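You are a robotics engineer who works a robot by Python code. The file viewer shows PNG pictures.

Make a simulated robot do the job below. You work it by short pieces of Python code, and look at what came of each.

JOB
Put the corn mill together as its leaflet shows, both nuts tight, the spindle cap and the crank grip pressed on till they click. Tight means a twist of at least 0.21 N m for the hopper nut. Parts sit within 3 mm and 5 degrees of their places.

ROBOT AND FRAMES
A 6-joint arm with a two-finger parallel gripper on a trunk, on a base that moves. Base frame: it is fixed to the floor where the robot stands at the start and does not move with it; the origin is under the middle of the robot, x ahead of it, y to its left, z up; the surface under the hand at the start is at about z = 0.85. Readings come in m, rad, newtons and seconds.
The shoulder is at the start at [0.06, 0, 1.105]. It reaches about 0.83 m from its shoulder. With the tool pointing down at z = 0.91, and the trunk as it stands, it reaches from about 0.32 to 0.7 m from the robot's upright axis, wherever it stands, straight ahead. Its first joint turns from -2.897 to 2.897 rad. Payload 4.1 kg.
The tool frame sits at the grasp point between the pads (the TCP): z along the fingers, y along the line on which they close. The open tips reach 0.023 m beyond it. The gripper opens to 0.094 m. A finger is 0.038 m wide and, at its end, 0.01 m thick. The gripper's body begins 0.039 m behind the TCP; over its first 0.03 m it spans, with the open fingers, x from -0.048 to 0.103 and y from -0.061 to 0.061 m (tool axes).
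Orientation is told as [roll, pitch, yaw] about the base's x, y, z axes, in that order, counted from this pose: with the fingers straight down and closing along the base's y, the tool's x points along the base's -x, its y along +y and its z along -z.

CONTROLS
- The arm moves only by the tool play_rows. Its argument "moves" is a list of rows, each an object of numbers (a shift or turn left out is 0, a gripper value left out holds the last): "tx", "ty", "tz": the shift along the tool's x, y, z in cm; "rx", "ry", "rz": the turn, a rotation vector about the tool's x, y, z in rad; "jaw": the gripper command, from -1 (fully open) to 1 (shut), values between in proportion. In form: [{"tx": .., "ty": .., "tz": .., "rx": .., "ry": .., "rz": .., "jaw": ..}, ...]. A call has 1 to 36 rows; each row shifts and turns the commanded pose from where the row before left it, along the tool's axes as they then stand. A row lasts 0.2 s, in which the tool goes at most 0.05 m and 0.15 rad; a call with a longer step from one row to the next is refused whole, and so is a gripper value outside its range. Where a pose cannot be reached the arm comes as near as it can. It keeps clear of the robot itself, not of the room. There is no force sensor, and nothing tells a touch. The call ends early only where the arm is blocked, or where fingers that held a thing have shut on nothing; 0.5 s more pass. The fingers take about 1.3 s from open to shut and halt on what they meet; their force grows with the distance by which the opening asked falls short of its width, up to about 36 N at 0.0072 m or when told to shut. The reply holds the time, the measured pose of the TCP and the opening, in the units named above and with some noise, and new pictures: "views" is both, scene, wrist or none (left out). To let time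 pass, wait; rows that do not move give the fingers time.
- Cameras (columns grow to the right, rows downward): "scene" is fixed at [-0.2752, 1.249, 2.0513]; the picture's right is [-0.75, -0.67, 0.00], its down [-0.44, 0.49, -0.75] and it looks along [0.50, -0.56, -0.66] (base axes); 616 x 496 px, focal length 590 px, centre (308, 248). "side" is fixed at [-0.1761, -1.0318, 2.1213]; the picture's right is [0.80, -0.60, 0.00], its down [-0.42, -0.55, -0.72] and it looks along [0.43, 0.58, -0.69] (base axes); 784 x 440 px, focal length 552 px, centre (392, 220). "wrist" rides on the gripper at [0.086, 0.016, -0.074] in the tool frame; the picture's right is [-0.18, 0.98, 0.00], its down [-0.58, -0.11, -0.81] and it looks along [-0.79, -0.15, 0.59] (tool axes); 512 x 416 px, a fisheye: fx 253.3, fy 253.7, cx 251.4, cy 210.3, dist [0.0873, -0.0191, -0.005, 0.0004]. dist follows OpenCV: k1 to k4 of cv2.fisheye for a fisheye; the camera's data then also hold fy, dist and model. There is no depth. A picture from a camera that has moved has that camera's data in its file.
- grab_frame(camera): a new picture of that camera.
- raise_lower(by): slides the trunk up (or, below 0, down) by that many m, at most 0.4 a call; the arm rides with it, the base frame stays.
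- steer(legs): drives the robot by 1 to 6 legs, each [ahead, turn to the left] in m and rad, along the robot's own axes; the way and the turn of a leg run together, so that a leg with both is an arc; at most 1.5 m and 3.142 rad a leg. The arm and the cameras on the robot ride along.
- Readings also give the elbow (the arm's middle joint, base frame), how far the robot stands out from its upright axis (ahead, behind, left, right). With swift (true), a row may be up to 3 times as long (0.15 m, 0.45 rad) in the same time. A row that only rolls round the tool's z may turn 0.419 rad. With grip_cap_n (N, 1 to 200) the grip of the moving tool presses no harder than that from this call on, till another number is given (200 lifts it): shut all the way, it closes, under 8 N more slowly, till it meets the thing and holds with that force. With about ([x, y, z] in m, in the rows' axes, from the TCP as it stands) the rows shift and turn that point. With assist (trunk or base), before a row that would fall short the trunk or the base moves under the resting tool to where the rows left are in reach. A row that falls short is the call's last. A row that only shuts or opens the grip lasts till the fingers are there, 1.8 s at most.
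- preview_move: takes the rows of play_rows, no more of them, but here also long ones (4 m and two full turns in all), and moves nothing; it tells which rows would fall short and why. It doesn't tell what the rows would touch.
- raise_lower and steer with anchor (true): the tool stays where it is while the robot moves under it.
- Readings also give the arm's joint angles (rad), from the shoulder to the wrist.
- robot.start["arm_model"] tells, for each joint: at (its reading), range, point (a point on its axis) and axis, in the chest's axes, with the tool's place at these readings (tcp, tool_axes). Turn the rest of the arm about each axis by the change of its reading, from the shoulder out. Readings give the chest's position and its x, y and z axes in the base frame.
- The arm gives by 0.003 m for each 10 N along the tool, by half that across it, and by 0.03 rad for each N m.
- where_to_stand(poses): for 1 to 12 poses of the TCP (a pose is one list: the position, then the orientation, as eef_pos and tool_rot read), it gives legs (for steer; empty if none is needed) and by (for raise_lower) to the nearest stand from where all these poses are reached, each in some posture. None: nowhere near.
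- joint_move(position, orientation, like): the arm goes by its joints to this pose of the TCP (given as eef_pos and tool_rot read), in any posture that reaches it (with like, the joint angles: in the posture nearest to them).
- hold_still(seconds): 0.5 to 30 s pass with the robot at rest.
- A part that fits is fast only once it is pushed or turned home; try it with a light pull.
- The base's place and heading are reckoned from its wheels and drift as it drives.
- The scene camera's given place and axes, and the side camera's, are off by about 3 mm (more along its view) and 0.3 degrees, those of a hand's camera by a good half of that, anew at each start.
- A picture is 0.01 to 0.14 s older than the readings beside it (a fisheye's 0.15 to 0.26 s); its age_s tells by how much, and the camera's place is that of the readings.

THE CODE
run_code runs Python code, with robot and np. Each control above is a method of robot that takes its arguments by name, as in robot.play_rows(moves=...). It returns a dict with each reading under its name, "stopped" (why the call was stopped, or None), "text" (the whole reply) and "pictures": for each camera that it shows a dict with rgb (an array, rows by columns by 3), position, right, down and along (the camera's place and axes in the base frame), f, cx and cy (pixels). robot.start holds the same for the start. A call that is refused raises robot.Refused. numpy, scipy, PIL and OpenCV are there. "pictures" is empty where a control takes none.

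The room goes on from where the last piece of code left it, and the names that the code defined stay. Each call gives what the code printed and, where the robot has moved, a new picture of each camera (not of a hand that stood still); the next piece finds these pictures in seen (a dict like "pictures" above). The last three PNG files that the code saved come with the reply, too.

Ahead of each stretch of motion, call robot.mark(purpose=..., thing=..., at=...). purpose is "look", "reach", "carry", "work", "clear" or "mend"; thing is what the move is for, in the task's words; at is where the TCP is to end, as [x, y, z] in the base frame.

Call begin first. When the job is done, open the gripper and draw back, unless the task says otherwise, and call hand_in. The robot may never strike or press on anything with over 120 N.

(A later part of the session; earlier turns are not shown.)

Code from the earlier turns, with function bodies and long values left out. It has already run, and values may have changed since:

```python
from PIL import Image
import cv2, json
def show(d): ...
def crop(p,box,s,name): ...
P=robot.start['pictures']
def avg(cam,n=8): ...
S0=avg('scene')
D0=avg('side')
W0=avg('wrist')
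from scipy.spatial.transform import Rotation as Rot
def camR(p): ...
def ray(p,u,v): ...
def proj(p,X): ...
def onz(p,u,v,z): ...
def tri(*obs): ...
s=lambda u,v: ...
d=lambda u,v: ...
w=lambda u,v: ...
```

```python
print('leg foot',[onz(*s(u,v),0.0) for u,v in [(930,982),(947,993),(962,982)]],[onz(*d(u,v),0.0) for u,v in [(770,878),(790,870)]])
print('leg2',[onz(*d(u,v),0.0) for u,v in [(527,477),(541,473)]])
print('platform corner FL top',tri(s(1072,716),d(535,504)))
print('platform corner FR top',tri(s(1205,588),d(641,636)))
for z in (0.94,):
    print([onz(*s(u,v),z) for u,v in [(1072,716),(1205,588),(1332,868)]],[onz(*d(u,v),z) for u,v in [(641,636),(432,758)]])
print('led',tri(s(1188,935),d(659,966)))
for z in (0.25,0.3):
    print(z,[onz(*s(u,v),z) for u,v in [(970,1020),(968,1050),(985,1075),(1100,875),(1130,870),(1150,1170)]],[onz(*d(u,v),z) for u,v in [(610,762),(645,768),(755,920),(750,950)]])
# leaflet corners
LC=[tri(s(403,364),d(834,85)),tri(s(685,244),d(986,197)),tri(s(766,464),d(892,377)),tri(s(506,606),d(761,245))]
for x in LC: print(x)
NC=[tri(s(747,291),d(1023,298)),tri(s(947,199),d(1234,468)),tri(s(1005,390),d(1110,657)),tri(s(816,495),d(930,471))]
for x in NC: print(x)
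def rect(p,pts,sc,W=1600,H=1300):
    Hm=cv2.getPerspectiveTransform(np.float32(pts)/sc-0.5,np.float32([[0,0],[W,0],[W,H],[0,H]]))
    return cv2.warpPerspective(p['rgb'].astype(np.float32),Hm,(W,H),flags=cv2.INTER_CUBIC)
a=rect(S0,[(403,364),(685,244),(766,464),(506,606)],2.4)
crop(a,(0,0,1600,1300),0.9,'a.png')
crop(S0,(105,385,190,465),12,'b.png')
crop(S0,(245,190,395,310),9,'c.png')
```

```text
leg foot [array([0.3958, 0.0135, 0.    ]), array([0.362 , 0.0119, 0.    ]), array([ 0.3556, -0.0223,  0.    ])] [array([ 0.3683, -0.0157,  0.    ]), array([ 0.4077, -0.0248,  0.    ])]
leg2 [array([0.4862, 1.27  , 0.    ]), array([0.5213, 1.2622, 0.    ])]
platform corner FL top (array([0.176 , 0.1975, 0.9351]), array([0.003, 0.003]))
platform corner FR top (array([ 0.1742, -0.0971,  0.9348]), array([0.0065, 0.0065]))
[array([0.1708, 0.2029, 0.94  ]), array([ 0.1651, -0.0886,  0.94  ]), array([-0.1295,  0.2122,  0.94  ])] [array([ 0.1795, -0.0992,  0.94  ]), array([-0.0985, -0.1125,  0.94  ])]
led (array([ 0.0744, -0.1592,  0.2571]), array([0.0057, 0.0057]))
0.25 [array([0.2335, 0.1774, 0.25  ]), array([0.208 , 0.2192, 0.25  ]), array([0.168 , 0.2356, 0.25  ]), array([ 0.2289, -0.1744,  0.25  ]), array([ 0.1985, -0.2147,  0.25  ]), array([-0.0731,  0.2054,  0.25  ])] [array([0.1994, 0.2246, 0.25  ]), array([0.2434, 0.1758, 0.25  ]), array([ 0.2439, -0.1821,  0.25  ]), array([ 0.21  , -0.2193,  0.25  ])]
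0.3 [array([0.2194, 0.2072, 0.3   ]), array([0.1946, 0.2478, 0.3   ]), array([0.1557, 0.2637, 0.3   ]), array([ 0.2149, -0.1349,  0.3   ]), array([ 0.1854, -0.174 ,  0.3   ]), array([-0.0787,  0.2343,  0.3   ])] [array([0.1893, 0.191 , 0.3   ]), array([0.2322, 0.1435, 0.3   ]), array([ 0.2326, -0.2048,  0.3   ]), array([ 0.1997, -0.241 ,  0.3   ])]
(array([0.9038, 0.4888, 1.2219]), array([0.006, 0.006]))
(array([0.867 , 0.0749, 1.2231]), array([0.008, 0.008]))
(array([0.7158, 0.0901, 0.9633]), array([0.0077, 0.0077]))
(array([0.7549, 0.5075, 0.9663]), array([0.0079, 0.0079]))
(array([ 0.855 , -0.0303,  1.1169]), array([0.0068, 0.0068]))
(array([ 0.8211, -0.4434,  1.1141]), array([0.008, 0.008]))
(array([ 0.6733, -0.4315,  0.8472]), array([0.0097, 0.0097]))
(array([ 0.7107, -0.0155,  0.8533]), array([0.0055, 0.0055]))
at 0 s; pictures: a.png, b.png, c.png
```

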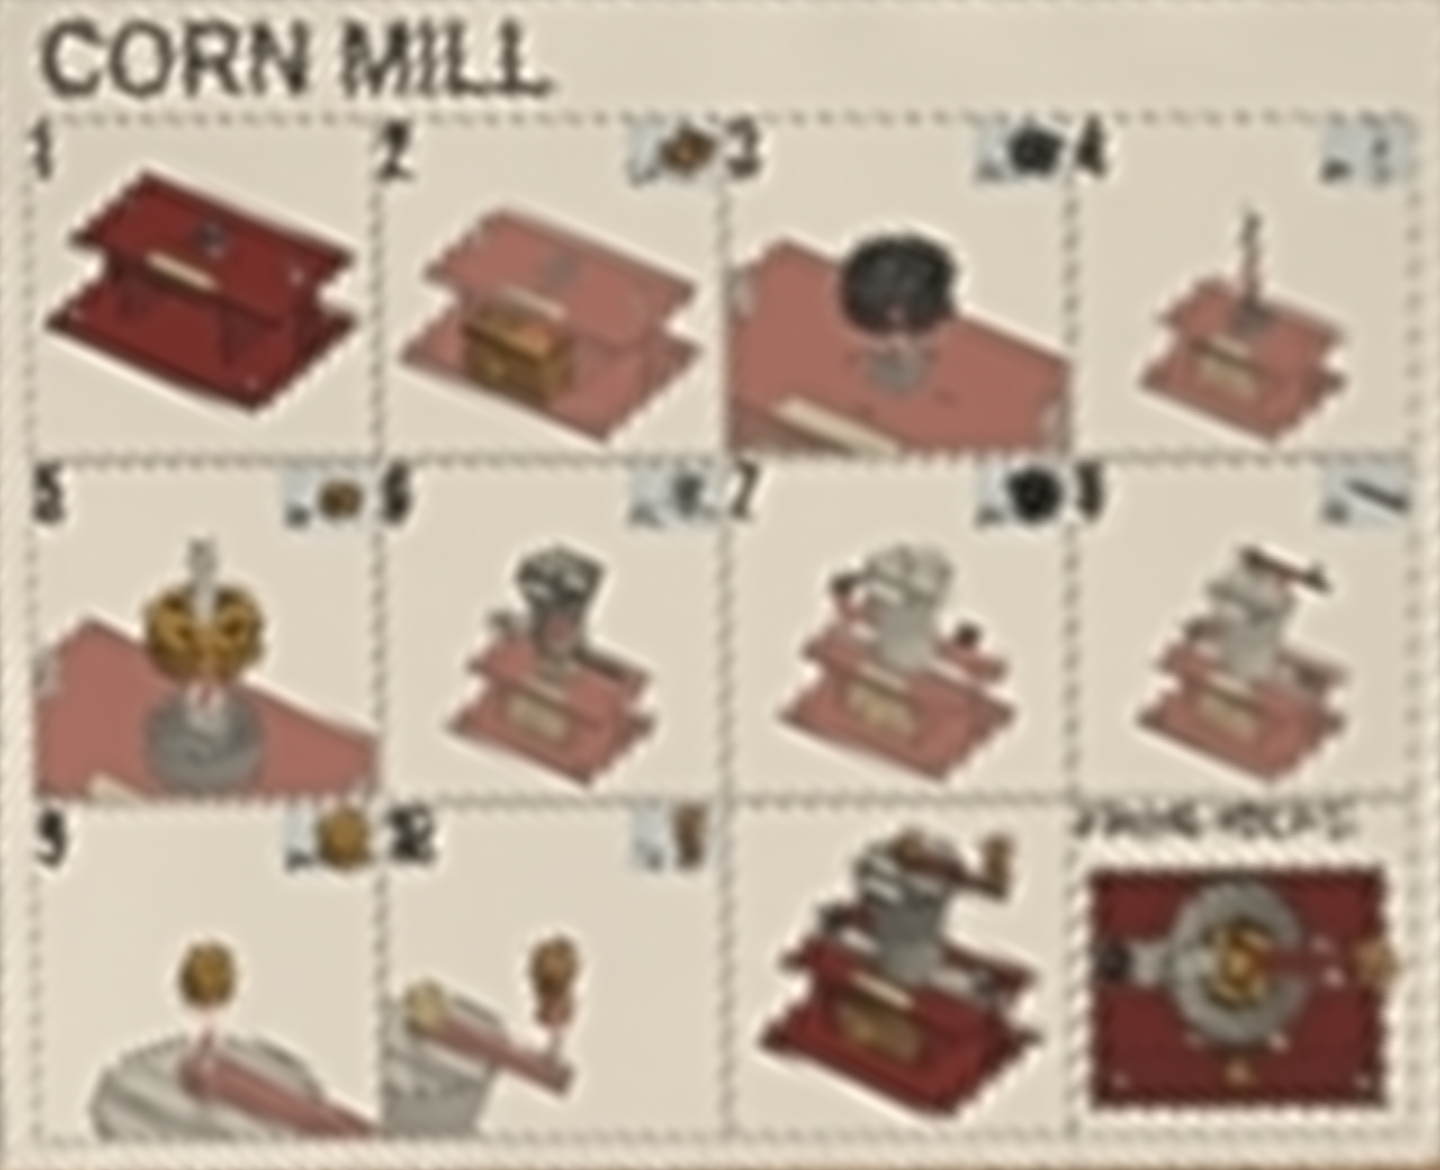

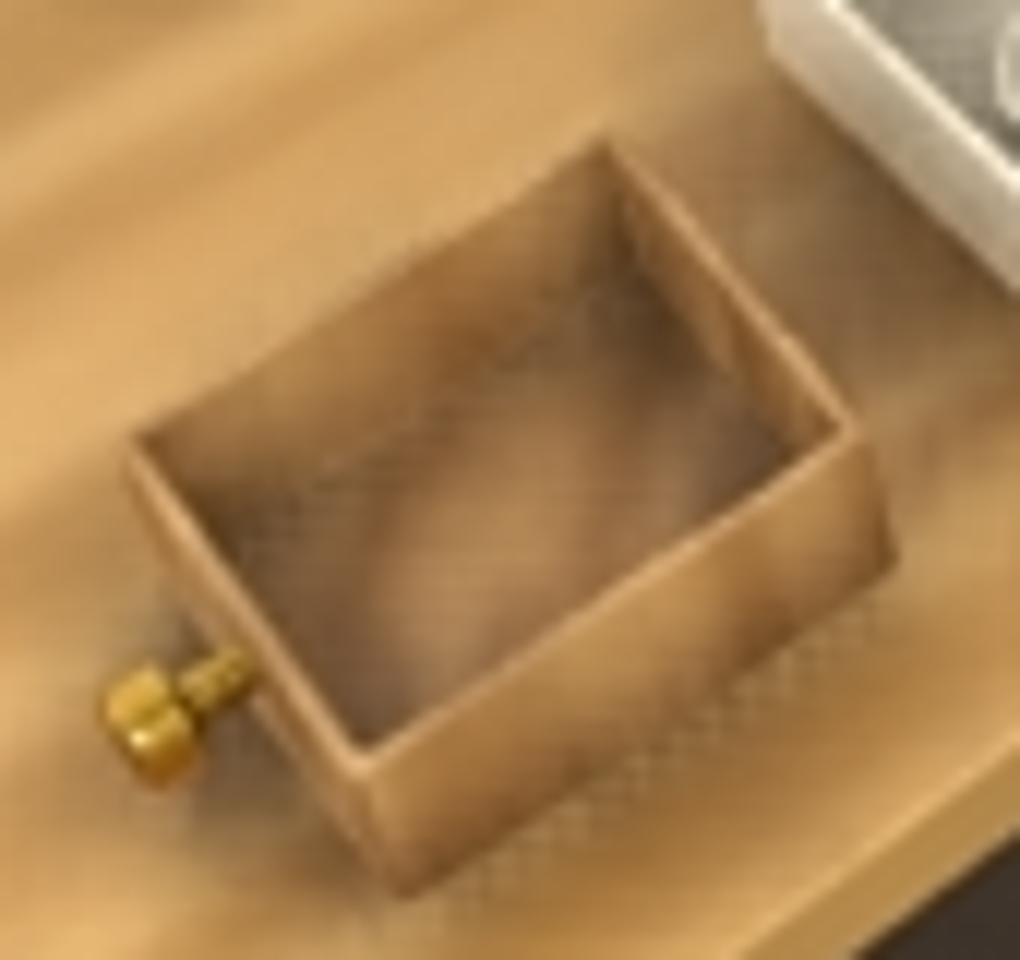

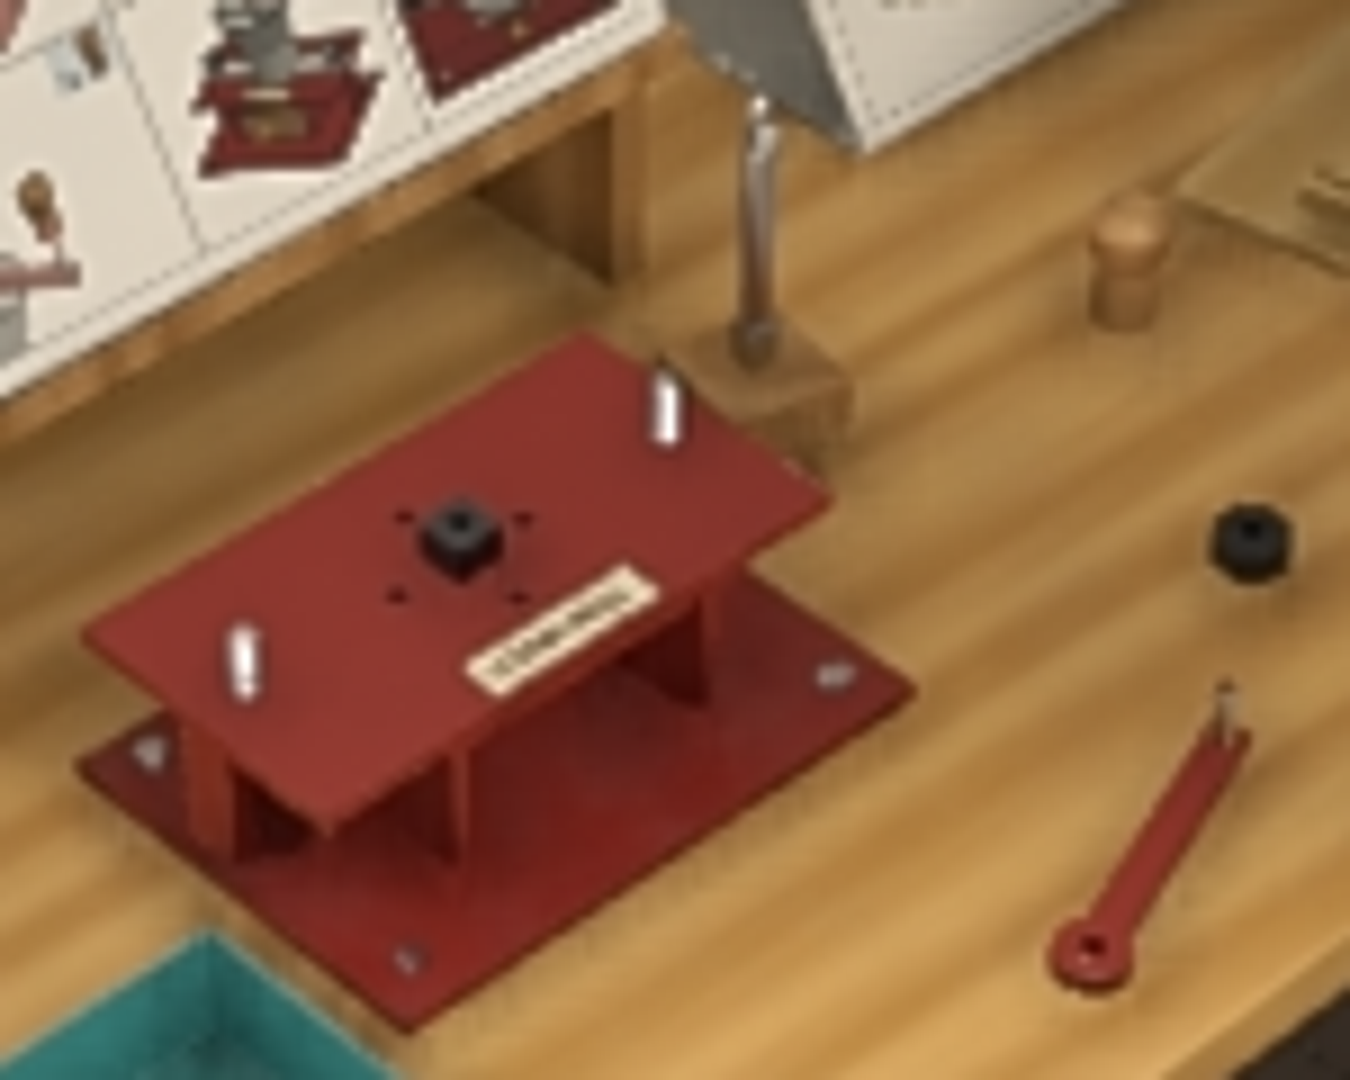

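```python
for i in range(3):
    r=robot.grab_frame(camera='wrist'); show(r)
print([m for m in dir(robot) if not m.startswith('_')])
b=lambda u,v:(S0,105+u/12,385+v/12); c=lambda u,v:(S0,245+u/9,190+v/9)
for z in (0.895,0.9):
    T=[onz(*b(u,v),z) for u,v in [(122,440),(606,130),(866,428),(362,778)]]
    print(z,T,[np.linalg.norm(T[i]-T[i-1]) for i in range(4)])
print([onz(*b(u,v),0.85) for u,v in [(400,903),(900,562)]], onz(*b(148,725),0.875))
for z in (0.915,0.92):
    T=[onz(*c(u,v),z) for u,v in [(80,632),(585,327),(835,492),(325,825)]]
    print(z,T,[np.linalg.norm(T[i]-T[i-1]) for i in range(4)])
print([onz(*c(u,v),0.855) for u,v in [(72,765),(408,1030),(918,686),(465,862),(710,708)]])
```

```text
stopped None
text taken
taken 
wrist {'position': array([ 0.3289, -0.0575,  1.2233]), 'right': array([0.1845, 0.9829, 0.0007]), 'down': array([ 0.5813, -0.1096,  0.8062]), 'along': array([ 0.7925, -0.1483, -0.5916]), 'f': 253.3, 'cx': 251.4, 'cy': 210.3, 'fy': 253.7, 'dist': array([ 0.0873, -0.0191, -0.005 ,  0.0004]), 'model': 'fisheye', 'age_s': 0.177, 'rgb': (416, 512, 3)}
stopped None
text taken
taken 
wrist {'position': array([ 0.3289, -0.0575,  1.2233]), 'right': array([0.1845, 0.9829, 0.0007]), 'down': array([ 0.5813, -0.1096,  0.8062]), 'along': array([ 0.7925, -0.1483, -0.5916]), 'f': 253.3, 'cx': 251.4, 'cy': 210.3, 'fy': 253.7, 'dist': array([ 0.0873, -0.0191, -0.005 ,  0.0004]), 'model': 'fisheye', 'age_s': 0.177, 'rgb': (416, 512, 3)}
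stopped None
text taken
taken 
wrist {'position': array([ 0.3289, -0.0575,  1.2233]), 'right': array([0.1845, 0.9829, 0.0007]), 'down': array([ 0.5813, -0.1096,  0.8062]), 'along': array([ 0.7925, -0.1483, -0.5916]), 'f': 253.3, 'cx': 251.4, 'cy': 210.3, 'fy': 253.7, 'dist': array([ 0.0873, -0.0191, -0.005 ,  0.0004]), 'model': 'fisheye', 'age_s': 0.177, 'rgb': (416, 512, 3)}
['Refused', 'start']
0.895 [array([0.538 , 0.9833, 0.895 ]), array([0.5261, 0.8813, 0.895 ]), array([0.4366, 0.8896, 0.895 ]), array([0.4476, 0.9948, 0.895 ])] [np.float64(0.09118000505202493), np.float64(0.10267996424524721), np.float64(0.08982456366064796), np.float64(0.10578485880644349)]
0.9 [array([0.5345, 0.9844, 0.9   ]), array([0.5226, 0.8829, 0.9   ]), array([0.4336, 0.8911, 0.9   ]), array([0.4444, 0.9959, 0.9   ])] [np.float64(0.09078573018801046), np.float64(0.10223596197833879), np.float64(0.08943614991135872), np.float64(0.10532743054904294)]
[array([0.4497, 0.9953, 0.85  ]), array([0.4365, 0.8898, 0.85  ])] [0.4981 1.0101 0.875 ]
0.915 [array([0.6747, 0.4159, 0.915 ]), array([0.6571, 0.1931, 0.915 ]), array([0.5385, 0.203 , 0.915 ]), array([0.5555, 0.4277, 0.915 ])] [np.float64(0.1196886622348145), np.float64(0.22357205157304075), np.float64(0.11895749307306326), np.float64(0.22533211194654493)]
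0.92 [array([0.6705, 0.4196, 0.92  ]), array([0.653 , 0.1977, 0.92  ]), array([0.5349, 0.2076, 0.92  ]), array([0.5519, 0.4313, 0.92  ])] [np.float64(0.1191620026280432), np.float64(0.22258827945488083), np.float64(0.118434050790774), np.float64(0.2243405951290383)]
[array([0.6804, 0.419 , 0.855 ]), array([0.5175, 0.4329, 0.855 ]), array([0.4981, 0.2057, 0.855 ]), array([0.5543, 0.3668, 0.855 ]), array([0.5426, 0.2597, 0.855 ])]
at 0 s; pictures: none, as the robot has not moved
```

```python
from scipy.spatial.transform import Slerp
R0=np.diag([-1.,1,-1]); rad=np.radians; deg=np.degrees
def RPY(rpy): return Rot.from_euler('xyz',rpy).as_matrix()@R0
def toRPY(R): return Rot.from_matrix(R@R0).as_euler('xyz')
def Rz(a): return Rot.from_euler('z',a).as_matrix()
def DOWN(yaw_deg,pitch_deg=0): return RPY([0,rad(pitch_deg),rad(yaw_deg)])
AM=robot.start['arm_model']
def fk(r):
    q=np.array(r['joint angles']); R=np.eye(3); t=np.zeros(3)
    for i in range(7):
        ax=np.array(AM['axis'][i]); n=np.linalg.norm(ax)
        if n<0.5: continue
        Ri=Rot.from_rotvec(ax/n*(q[i]-AM['at'][i])).as_matrix(); pt=np.array(AM['point'][i])
        t=t+R@(pt-Ri@pt); R=R@Ri
    p=R@np.array(AM['tcp'])+t; Rt=R@np.array(AM['tool_axes']).T
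    Cx=np.array(r['chest axes']).T; U,_,Vt=np.linalg.svd(Cx); Cx=U@Vt
    return np.array(r['chest position'])+Cx@p, Cx@Rt
class St: pass
G=St(); G.r=robot.start; G.p=np.array(G.r['eef_pos']); G.R=RPY(G.r['tool_rot']); G.jaw=-1.; G.log=[]; G.V={}
def jaw_of(wd): return float(np.clip(1-2*wd/0.094,-1,1))
def rep(r,sync=False):
    G.r=r; G.log.append({k:v for k,v in r.items() if k!='pictures'})
    p=np.array(r['eef_pos']); R=RPY(r['tool_rot'])
    if sync: G.p,G.R=p,R
    pf,Rf=fk(r)
    print('t',r['time_s'],'pos',p,'rpy',deg(r['tool_rot']).round(2),'w',r['grip_width'],'| err mm',((p-G.p)*1e3).round(1),'deg',deg(Rot.from_matrix(R@G.R.T).as_rotvec()).round(2),'| fk-meas',((pf-p)*1e3).round(1))
    print('   q',deg(r['joint angles']).round(1),'base',r['robot x, y, heading'],'trunk',r['trunk travel left (down, up)'],'STOP' if r['stopped'] else '',r['stopped'] or '')
    if r['stopped']: print(r['text'])
def rows_from(poses,jaws=None):
    rows=[]; p,R=G.p,G.R
    for i,(p2,R2) in enumerate(poses):
        t=R.T@(p2-p)*100; rv=Rot.from_matrix(R.T@R2).as_rotvec()
        row=dict(tx=t[0],ty=t[1],tz=t[2],rx=rv[0],ry=rv[1],rz=rv[2]); row={k:round(float(v),6) for k,v in row.items()}
        if jaws is not None and jaws[i] is not None: row['jaw']=float(jaws[i])
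        rows.append(row); p,R=p2,R2
    return rows
def path(wps,v=0.2,wv=0.68,blend=0.04):
    ps=[G.p]+[np.array(x[0],float) for x in wps]; Rs=[G.R]
    for x in wps: Rs.append(x[1] if x[1] is not None else Rs[-1])
    T=[0]
    for i in range(len(wps)):
        vv=wps[i][2] if len(wps[i])>2 else v
        T.append(T[-1]+max(np.linalg.norm(ps[i+1]-ps[i])/vv,Rot.from_matrix(Rs[i].T@Rs[i+1]).magnitude()/wv,1e-3))
    T=np.array(T); ps=np.array(ps); sl=Slerp(T,Rot.from_matrix(np.array(Rs)))
    h=min(blend/0.2,T[-1]/2); n=max(1,int(np.ceil((T[-1]+2*h)/0.2))); out=[]
    for t in np.linspace(-h,T[-1]+h,n+1)[1:]:
        ts=np.clip(np.linspace(t-h,t+h,21),0,T[-1])
        out.append((np.array([np.interp(ts,T,ps[:,k]).mean() for k in range(3)]),sl(ts).mean().as_matrix()))
    return out
def play(poses,jaws=None,**kw):
    for i in range(0,len(poses),36):
        ch=poses[i:i+36]; rows=rows_from(ch,None if jaws is None else jaws[i:i+36])
        r=robot.play_rows(moves=rows,**kw); G.p,G.R=ch[-1]
        rep(r)
        if r['stopped']:
            G.p=np.array(r['eef_pos']); G.R=RPY(r['tool_rot']); raise RuntimeError('stopped')
    return r
def go(wps,width=None,at=0.0,v=0.2,wv=0.68,blend=0.04,**kw):
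    po=path(wps,v,wv,blend); jaws=None
    if width is not None:
        jaws=[jaw_of(width) if i>=int(at*len(po)) else None for i in range(len(po))]
    return play(po,jaws,**kw)
def prev(wps):
    Rs=[G.R]
    for x in wps: Rs.append(x[1] if x[1] is not None else Rs[-1])
    print(robot.preview_move(moves=rows_from([(np.array(x[0],float),R) for x,R in zip(wps,Rs[1:])]))['text'])
def grip(width,**kw):
    r=robot.play_rows(moves=[{'jaw':jaw_of(width)}],**kw); rep(r); return r
def drive(legs,**kw):
    r=robot.steer(legs=legs,**kw); rep(r,True); return r
def mark(pu,th,at): robot.mark(purpose=pu,thing=th,at=[round(float(x),4) for x in at])
def snap(name):
    p=robot.grab_frame(camera='wrist')['pictures']['wrist']; p=dict(p); p['r']={k:v for k,v in G.r.items() if k!='pictures'}; p['cmd']=(G.p.copy(),G.R.copy()); G.V[name]=p
    Rm=RPY(G.r['tool_rot']); print(name,'cam in tool',Rm.T@(p['position']-np.array(G.r['eef_pos'])),deg(Rot.from_matrix(Rm.T@camR(p)).as_rotvec()).round(2))
    return p
snap('start')
mark('reach','drawer',[0.286,0.977,1.15])
drive([[0,1.361],[0.6,0]])
snap('d0')
```

```text
start cam in tool [ 0.0866  0.0182 -0.0727] [-38.86 -46.84  92.31]
t 6.8 pos [0.2816 0.9723 1.1507] rpy [-0.06  0.   77.98] w 0.0939 | err mm [0. 0. 0.] deg [0. 0. 0.] | fk-meas [0.7 0.4 2. ]
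   q [ 12.    0.1   0.  111.4   0.   68.5 -12. ] base [0.122, 0.5825, 1.364] trunk [-0.535, 0.055]  
d0 cam in tool [ 0.0849  0.0159 -0.074 ] [-38.92 -46.85  92.38]
at 7 s; pictures: scene, wrist, side
```

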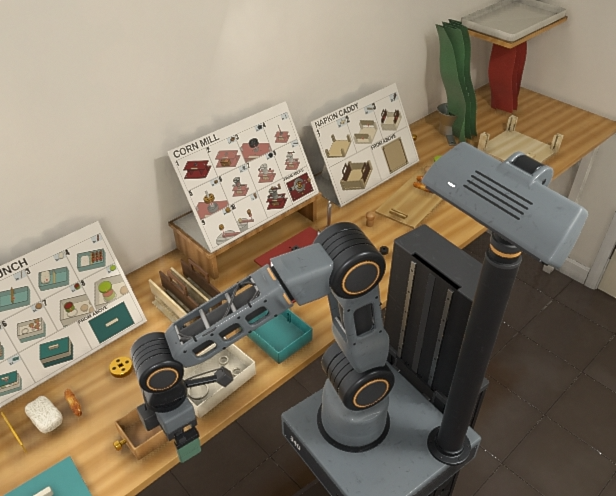

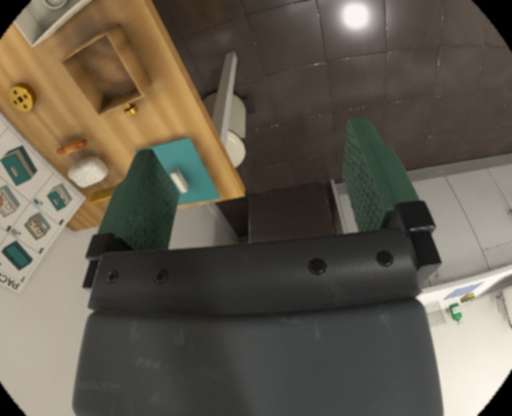

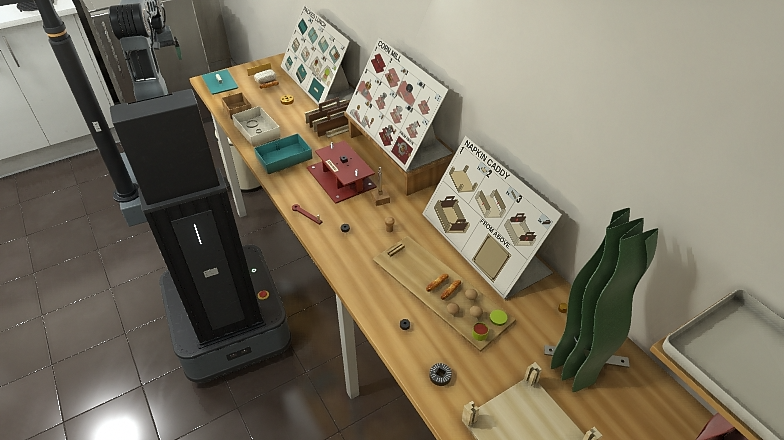

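```python
S1=seen['scene']; D1=seen['side']
crop(G.V['d0'],(0,0,170,140),7,'a.png')
crop(S1,(405,80,495,160),11,'b.png')
crop(D1,(280,125,410,245),9,'c.png')
print(G.r['text'])
```

```text
time_s: 6.8
eef_pos: [0.2816, 0.9723, 1.1507]
tool_rot: [-0.001, 0.0, 1.361]
grip_width: 0.0939
joint angles: [0.209, 0.002, 0.0, 1.944, 0.0, 1.196, -0.209]
elbow: [0.1514, 0.6739, 1.4172]
trunk travel left (down, up): [-0.535, 0.055]
robot x, y, heading: [0.122, 0.5825, 1.364]
stands out: [0.463, 0.258, 0.276, 0.268]
chest position: [0.122, 0.582, 1.107]
chest axes: [[0.2081, 0.9781, 0.0007], [-0.9781, 0.2081, 0.0], [-0.0002, -0.0007, 1.0]]
at 7 s; pictures: a.png, b.png, c.png
```

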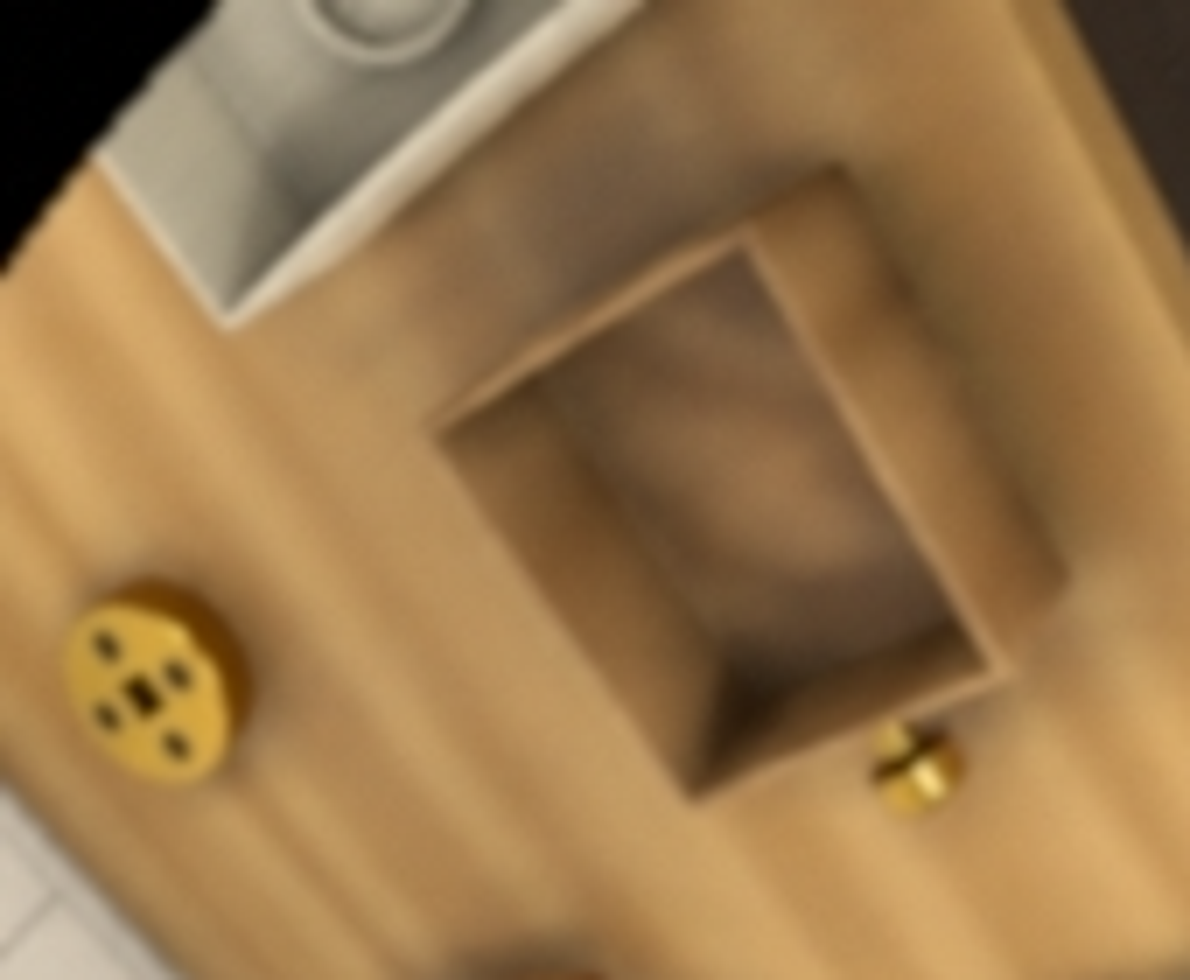

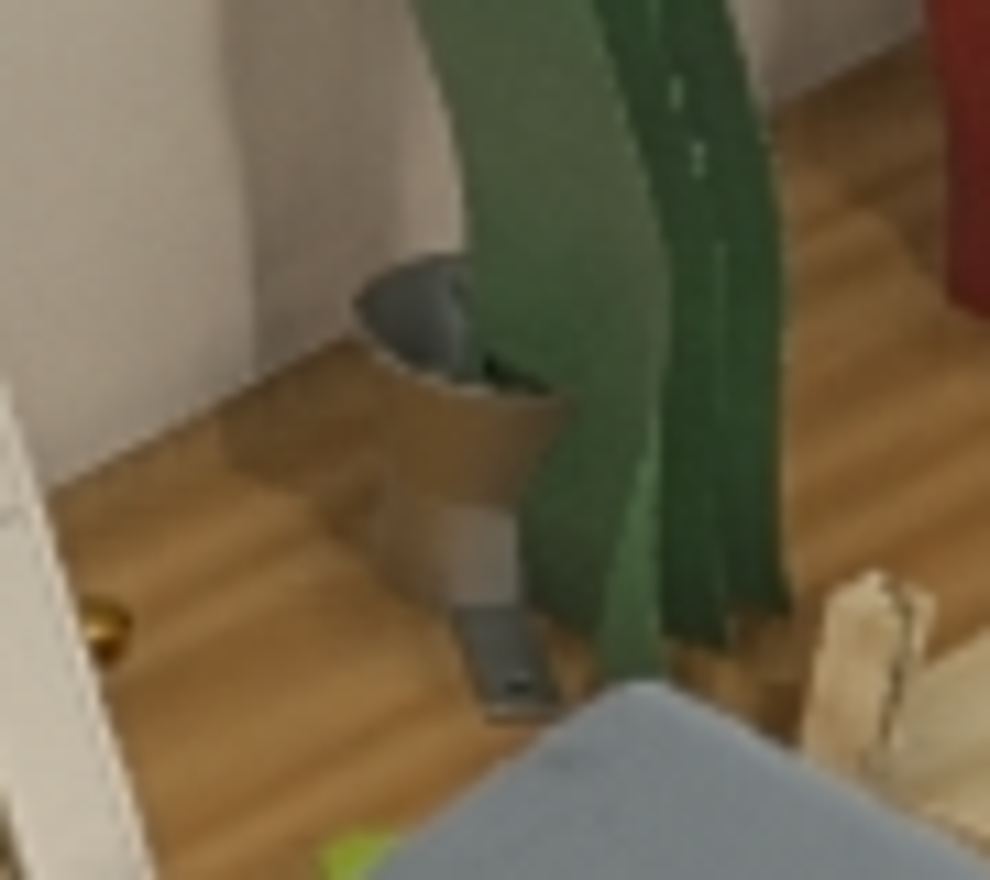

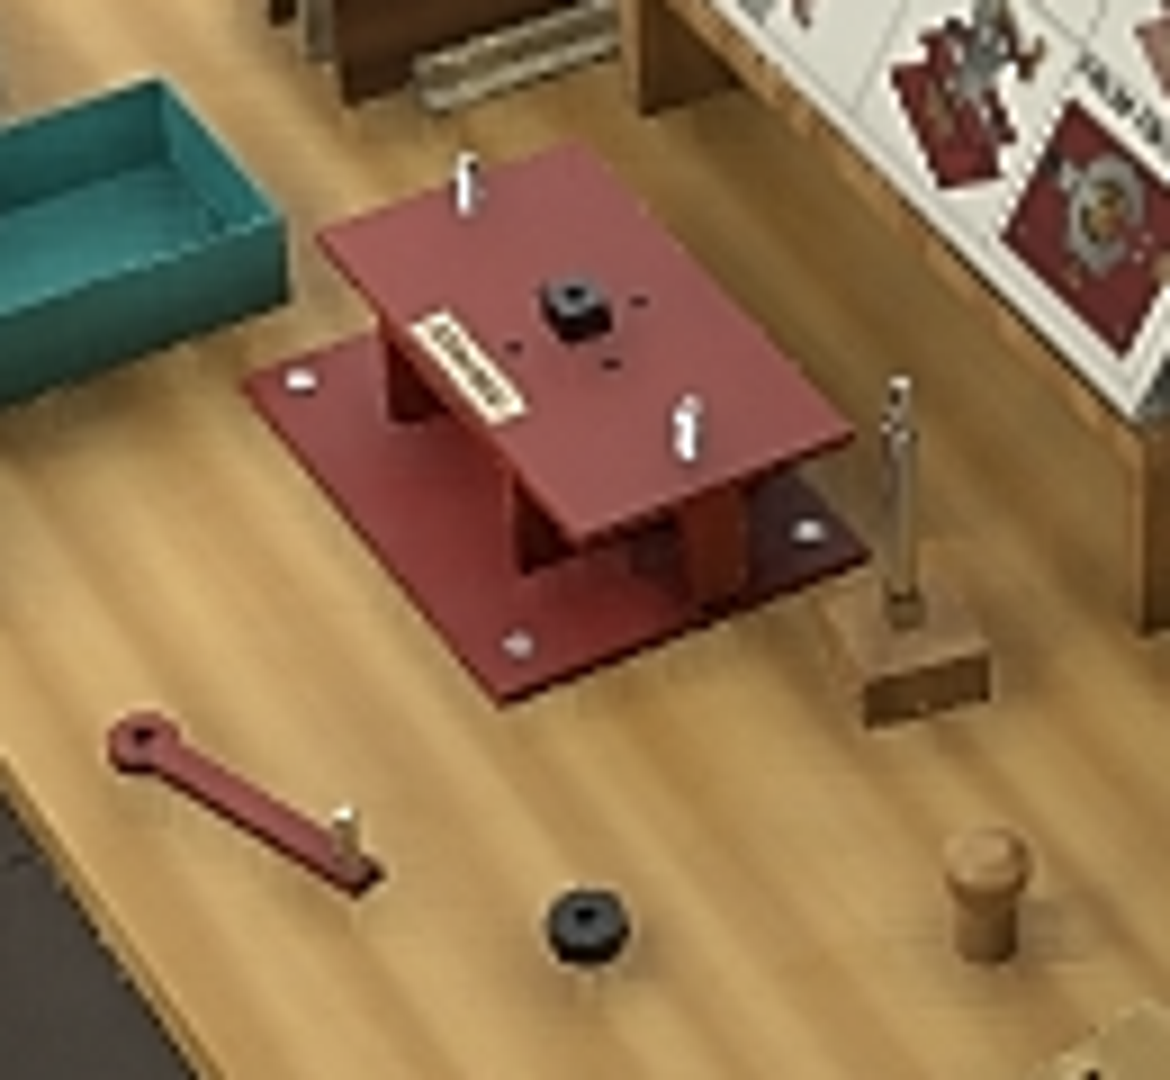

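```python
p=G.V['d0']; f=lambda u,v,z:onz(p,u/7,v/7,z)
for z in (0.896,0.9):
    T=[f(428,430,z),f(750,224,z),f(1010,678,z),f(690,812,z)]
    print(z,T,[np.linalg.norm(T[i]-T[i-1]) for i in range(4)])
    ax=(T[0]+T[1]-T[2]-T[3]); print(deg(np.arctan2(ax[1],ax[0])))
print(f(838,165,.85),f(1070,585,.85),'knob',f(920,775,0.874),'brass',f(141,696,0.864))
prev([([0.39,1.0,1.1],DOWN(-10)),([0.495,1.02,0.96],DOWN(-96))])
```

```text
0.896 [array([0.5326, 0.8751, 0.896 ]), array([0.4429, 0.8856, 0.896 ]), array([0.4578, 0.9904, 0.896 ]), array([0.5486, 0.9785, 0.896 ])] [np.float64(0.1046284538299428), np.float64(0.09031472357589371), np.float64(0.1058519435141247), np.float64(0.09160582037552091)]
-98.439348091732
0.9 [array([0.5291, 0.8753, 0.9   ]), array([0.4405, 0.8857, 0.9   ]), array([0.4552, 0.9892, 0.9   ]), array([0.545 , 0.9774, 0.9   ])] [np.float64(0.10335521435528584), np.float64(0.08921567004895863), np.float64(0.10456381520850723), np.float64(0.09049105529641499)]
-98.43934809173201
[0.4455 0.8857 0.85  ] [0.4591 0.9915 0.85  ] knob [0.5079 1.0066 0.874 ] brass [0.6975 0.8664 0.864 ]
every row is in reach
at 7 s; pictures: scene, wrist, side
```

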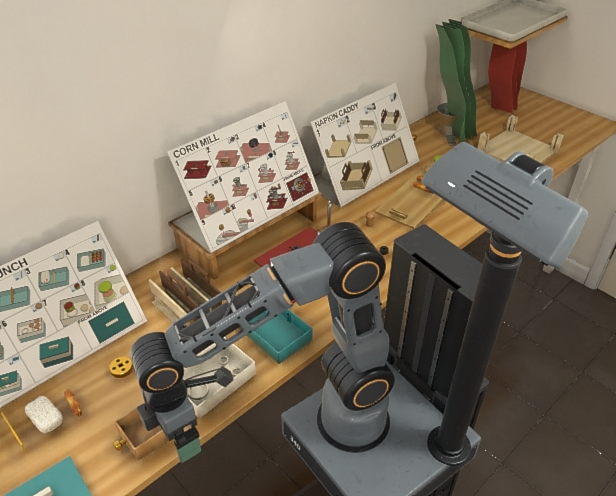

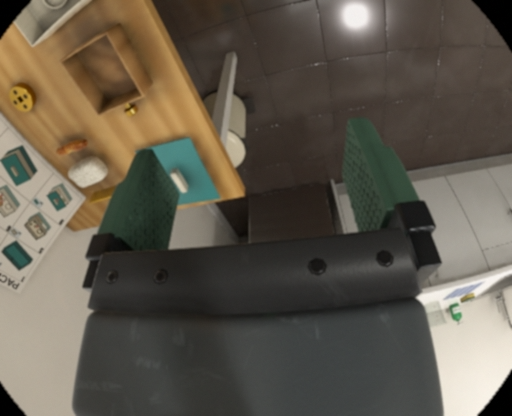

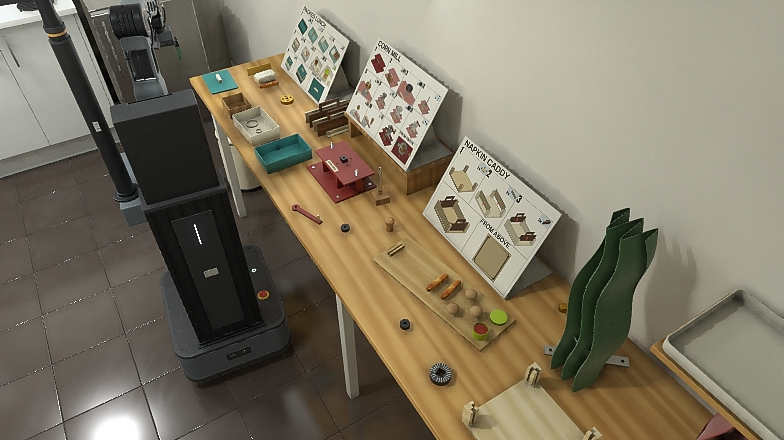

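```python
mark('reach','drawer',[0.507,1.010,0.88])
go([([0.40,0.992,1.08],DOWN(-15)),([0.507,1.010,0.98],DOWN(-98.4)),([0.507,1.010,0.935],None)],width=0.05,at=0.3)
p=snap('d1'); crop(p,(0,0,512,416),2.6,'a.png')
```

```text
t 12.5 pos [0.5072 1.011  0.9344] rpy [ -0.06   0.29 -98.43] w 0.05 | err mm [ 0.2  1.  -0.6] deg [ 0.29  0.01 -0.03] | fk-meas [ 1.8 -0.5  2.4]
   q [ 33.4  44.6   0.   85.7   0.2  49.5 142.9] base [0.1219, 0.5823, 1.364] trunk [-0.535, 0.055]  
d1 cam in tool [ 0.0891  0.0164 -0.075 ] [-38.9  -46.75  92.42]
at 12 s; pictures: scene, wrist, side, a.png
```

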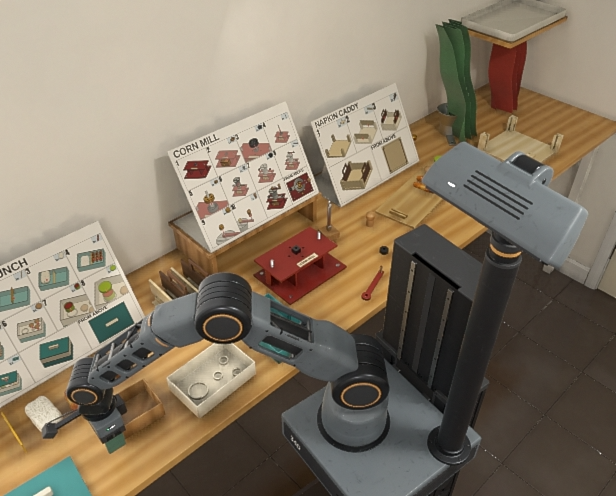

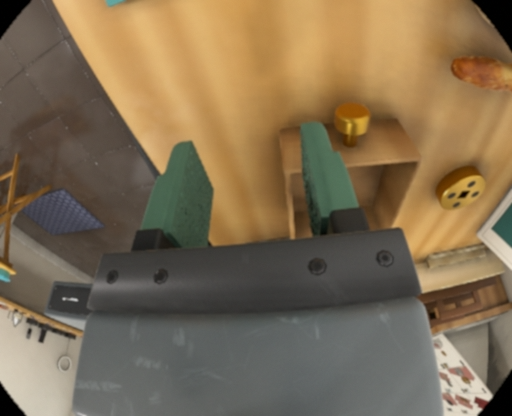

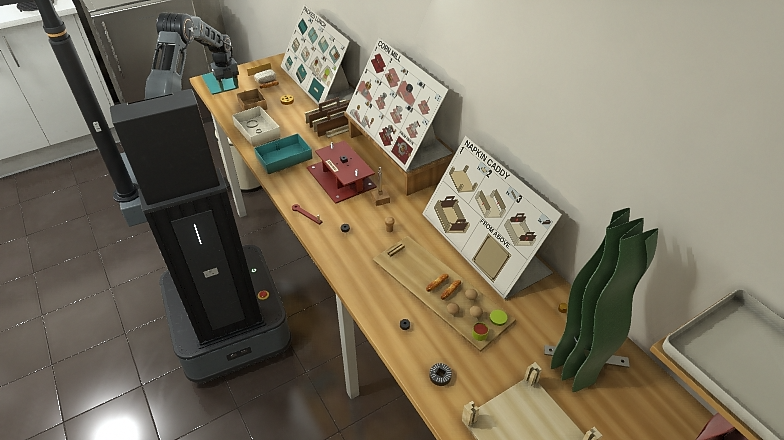

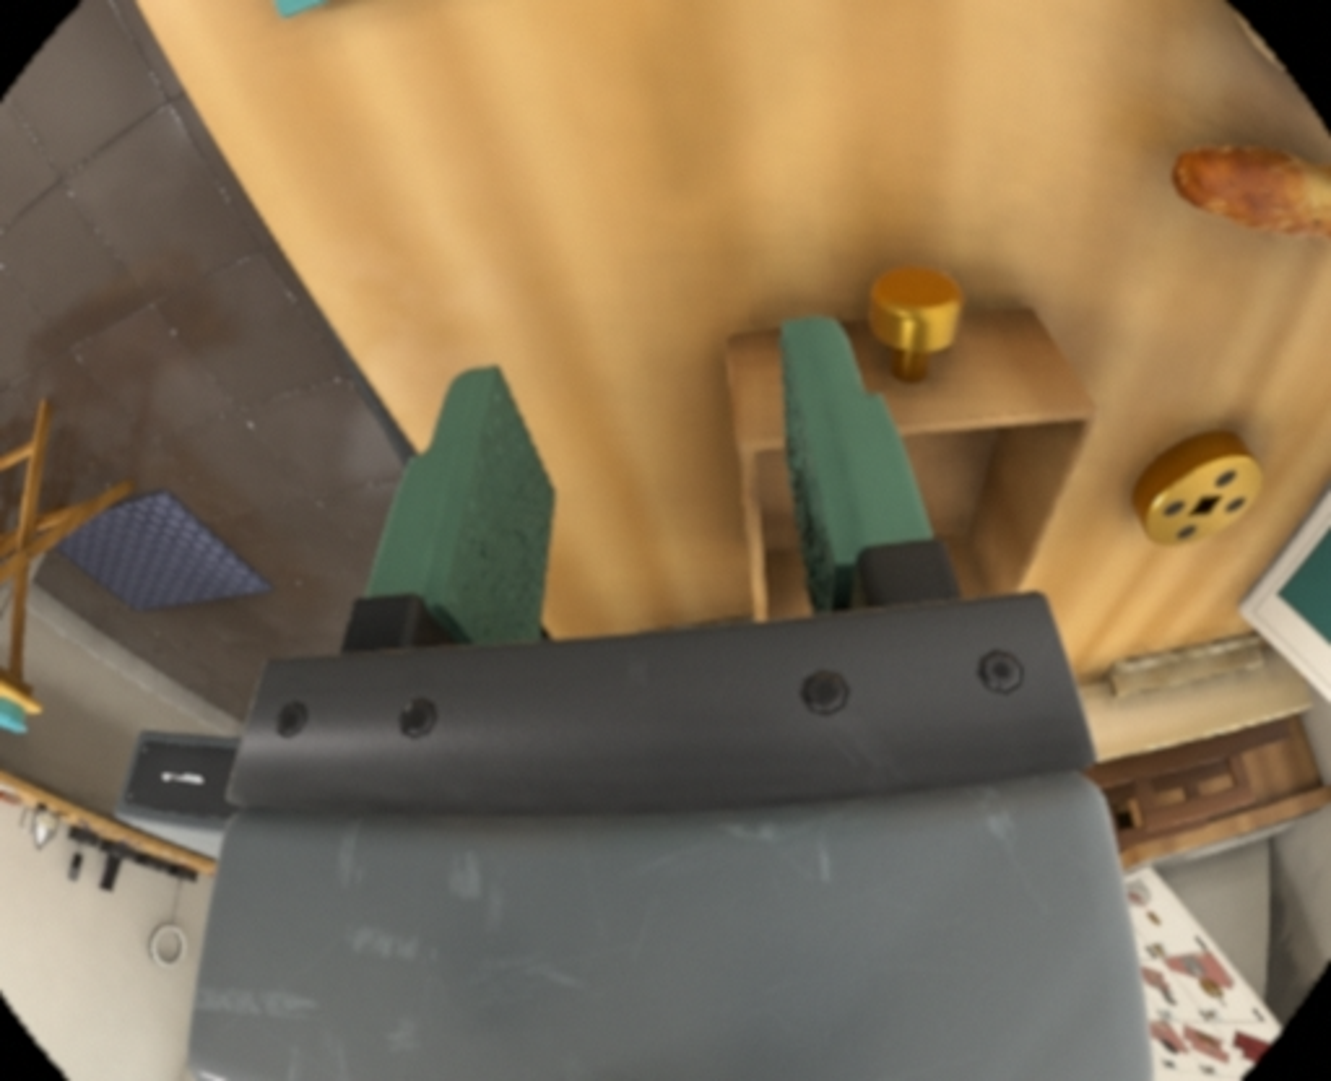

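```python
S2=seen['scene']; D2=seen['side']
p=G.V['d1']; f=lambda u,v,z:onz(p,u/2.6,v/2.6,z)
print('bottom',f(727,340,.85),f(1033,310,.85),'top',f(738,443,.897),f(1096,412,.897),'knob face',f(916,290,0.874),'brass',f(1206,505,0.864))
print(proj(S2,G.p),proj(D2,G.p))
crop(np.hstack([S1['rgb'][300:496,0:280],S2['rgb'][300:496,0:280]]),(0,0,560,196),3,'a.png')
crop(np.hstack([D1['rgb'][40:180,180:340],D2['rgb'][40:180,180:340]]),(0,0,320,140),5,'b.png')
crop(p,(265,85,435,245),7,'c.png')
```

```text
bottom [0.5193 0.9812 0.85  ] [0.6117 0.9675 0.85  ] top [0.5193 0.9852 0.897 ] [0.61   0.9698 0.897 ] knob face [0.5696 1.0001 0.874 ] brass [0.6979 0.8629 0.864 ]
[108.9725 427.8375] [228.7276  85.9237]
at 12 s; pictures: a.png, b.png, c.png
```

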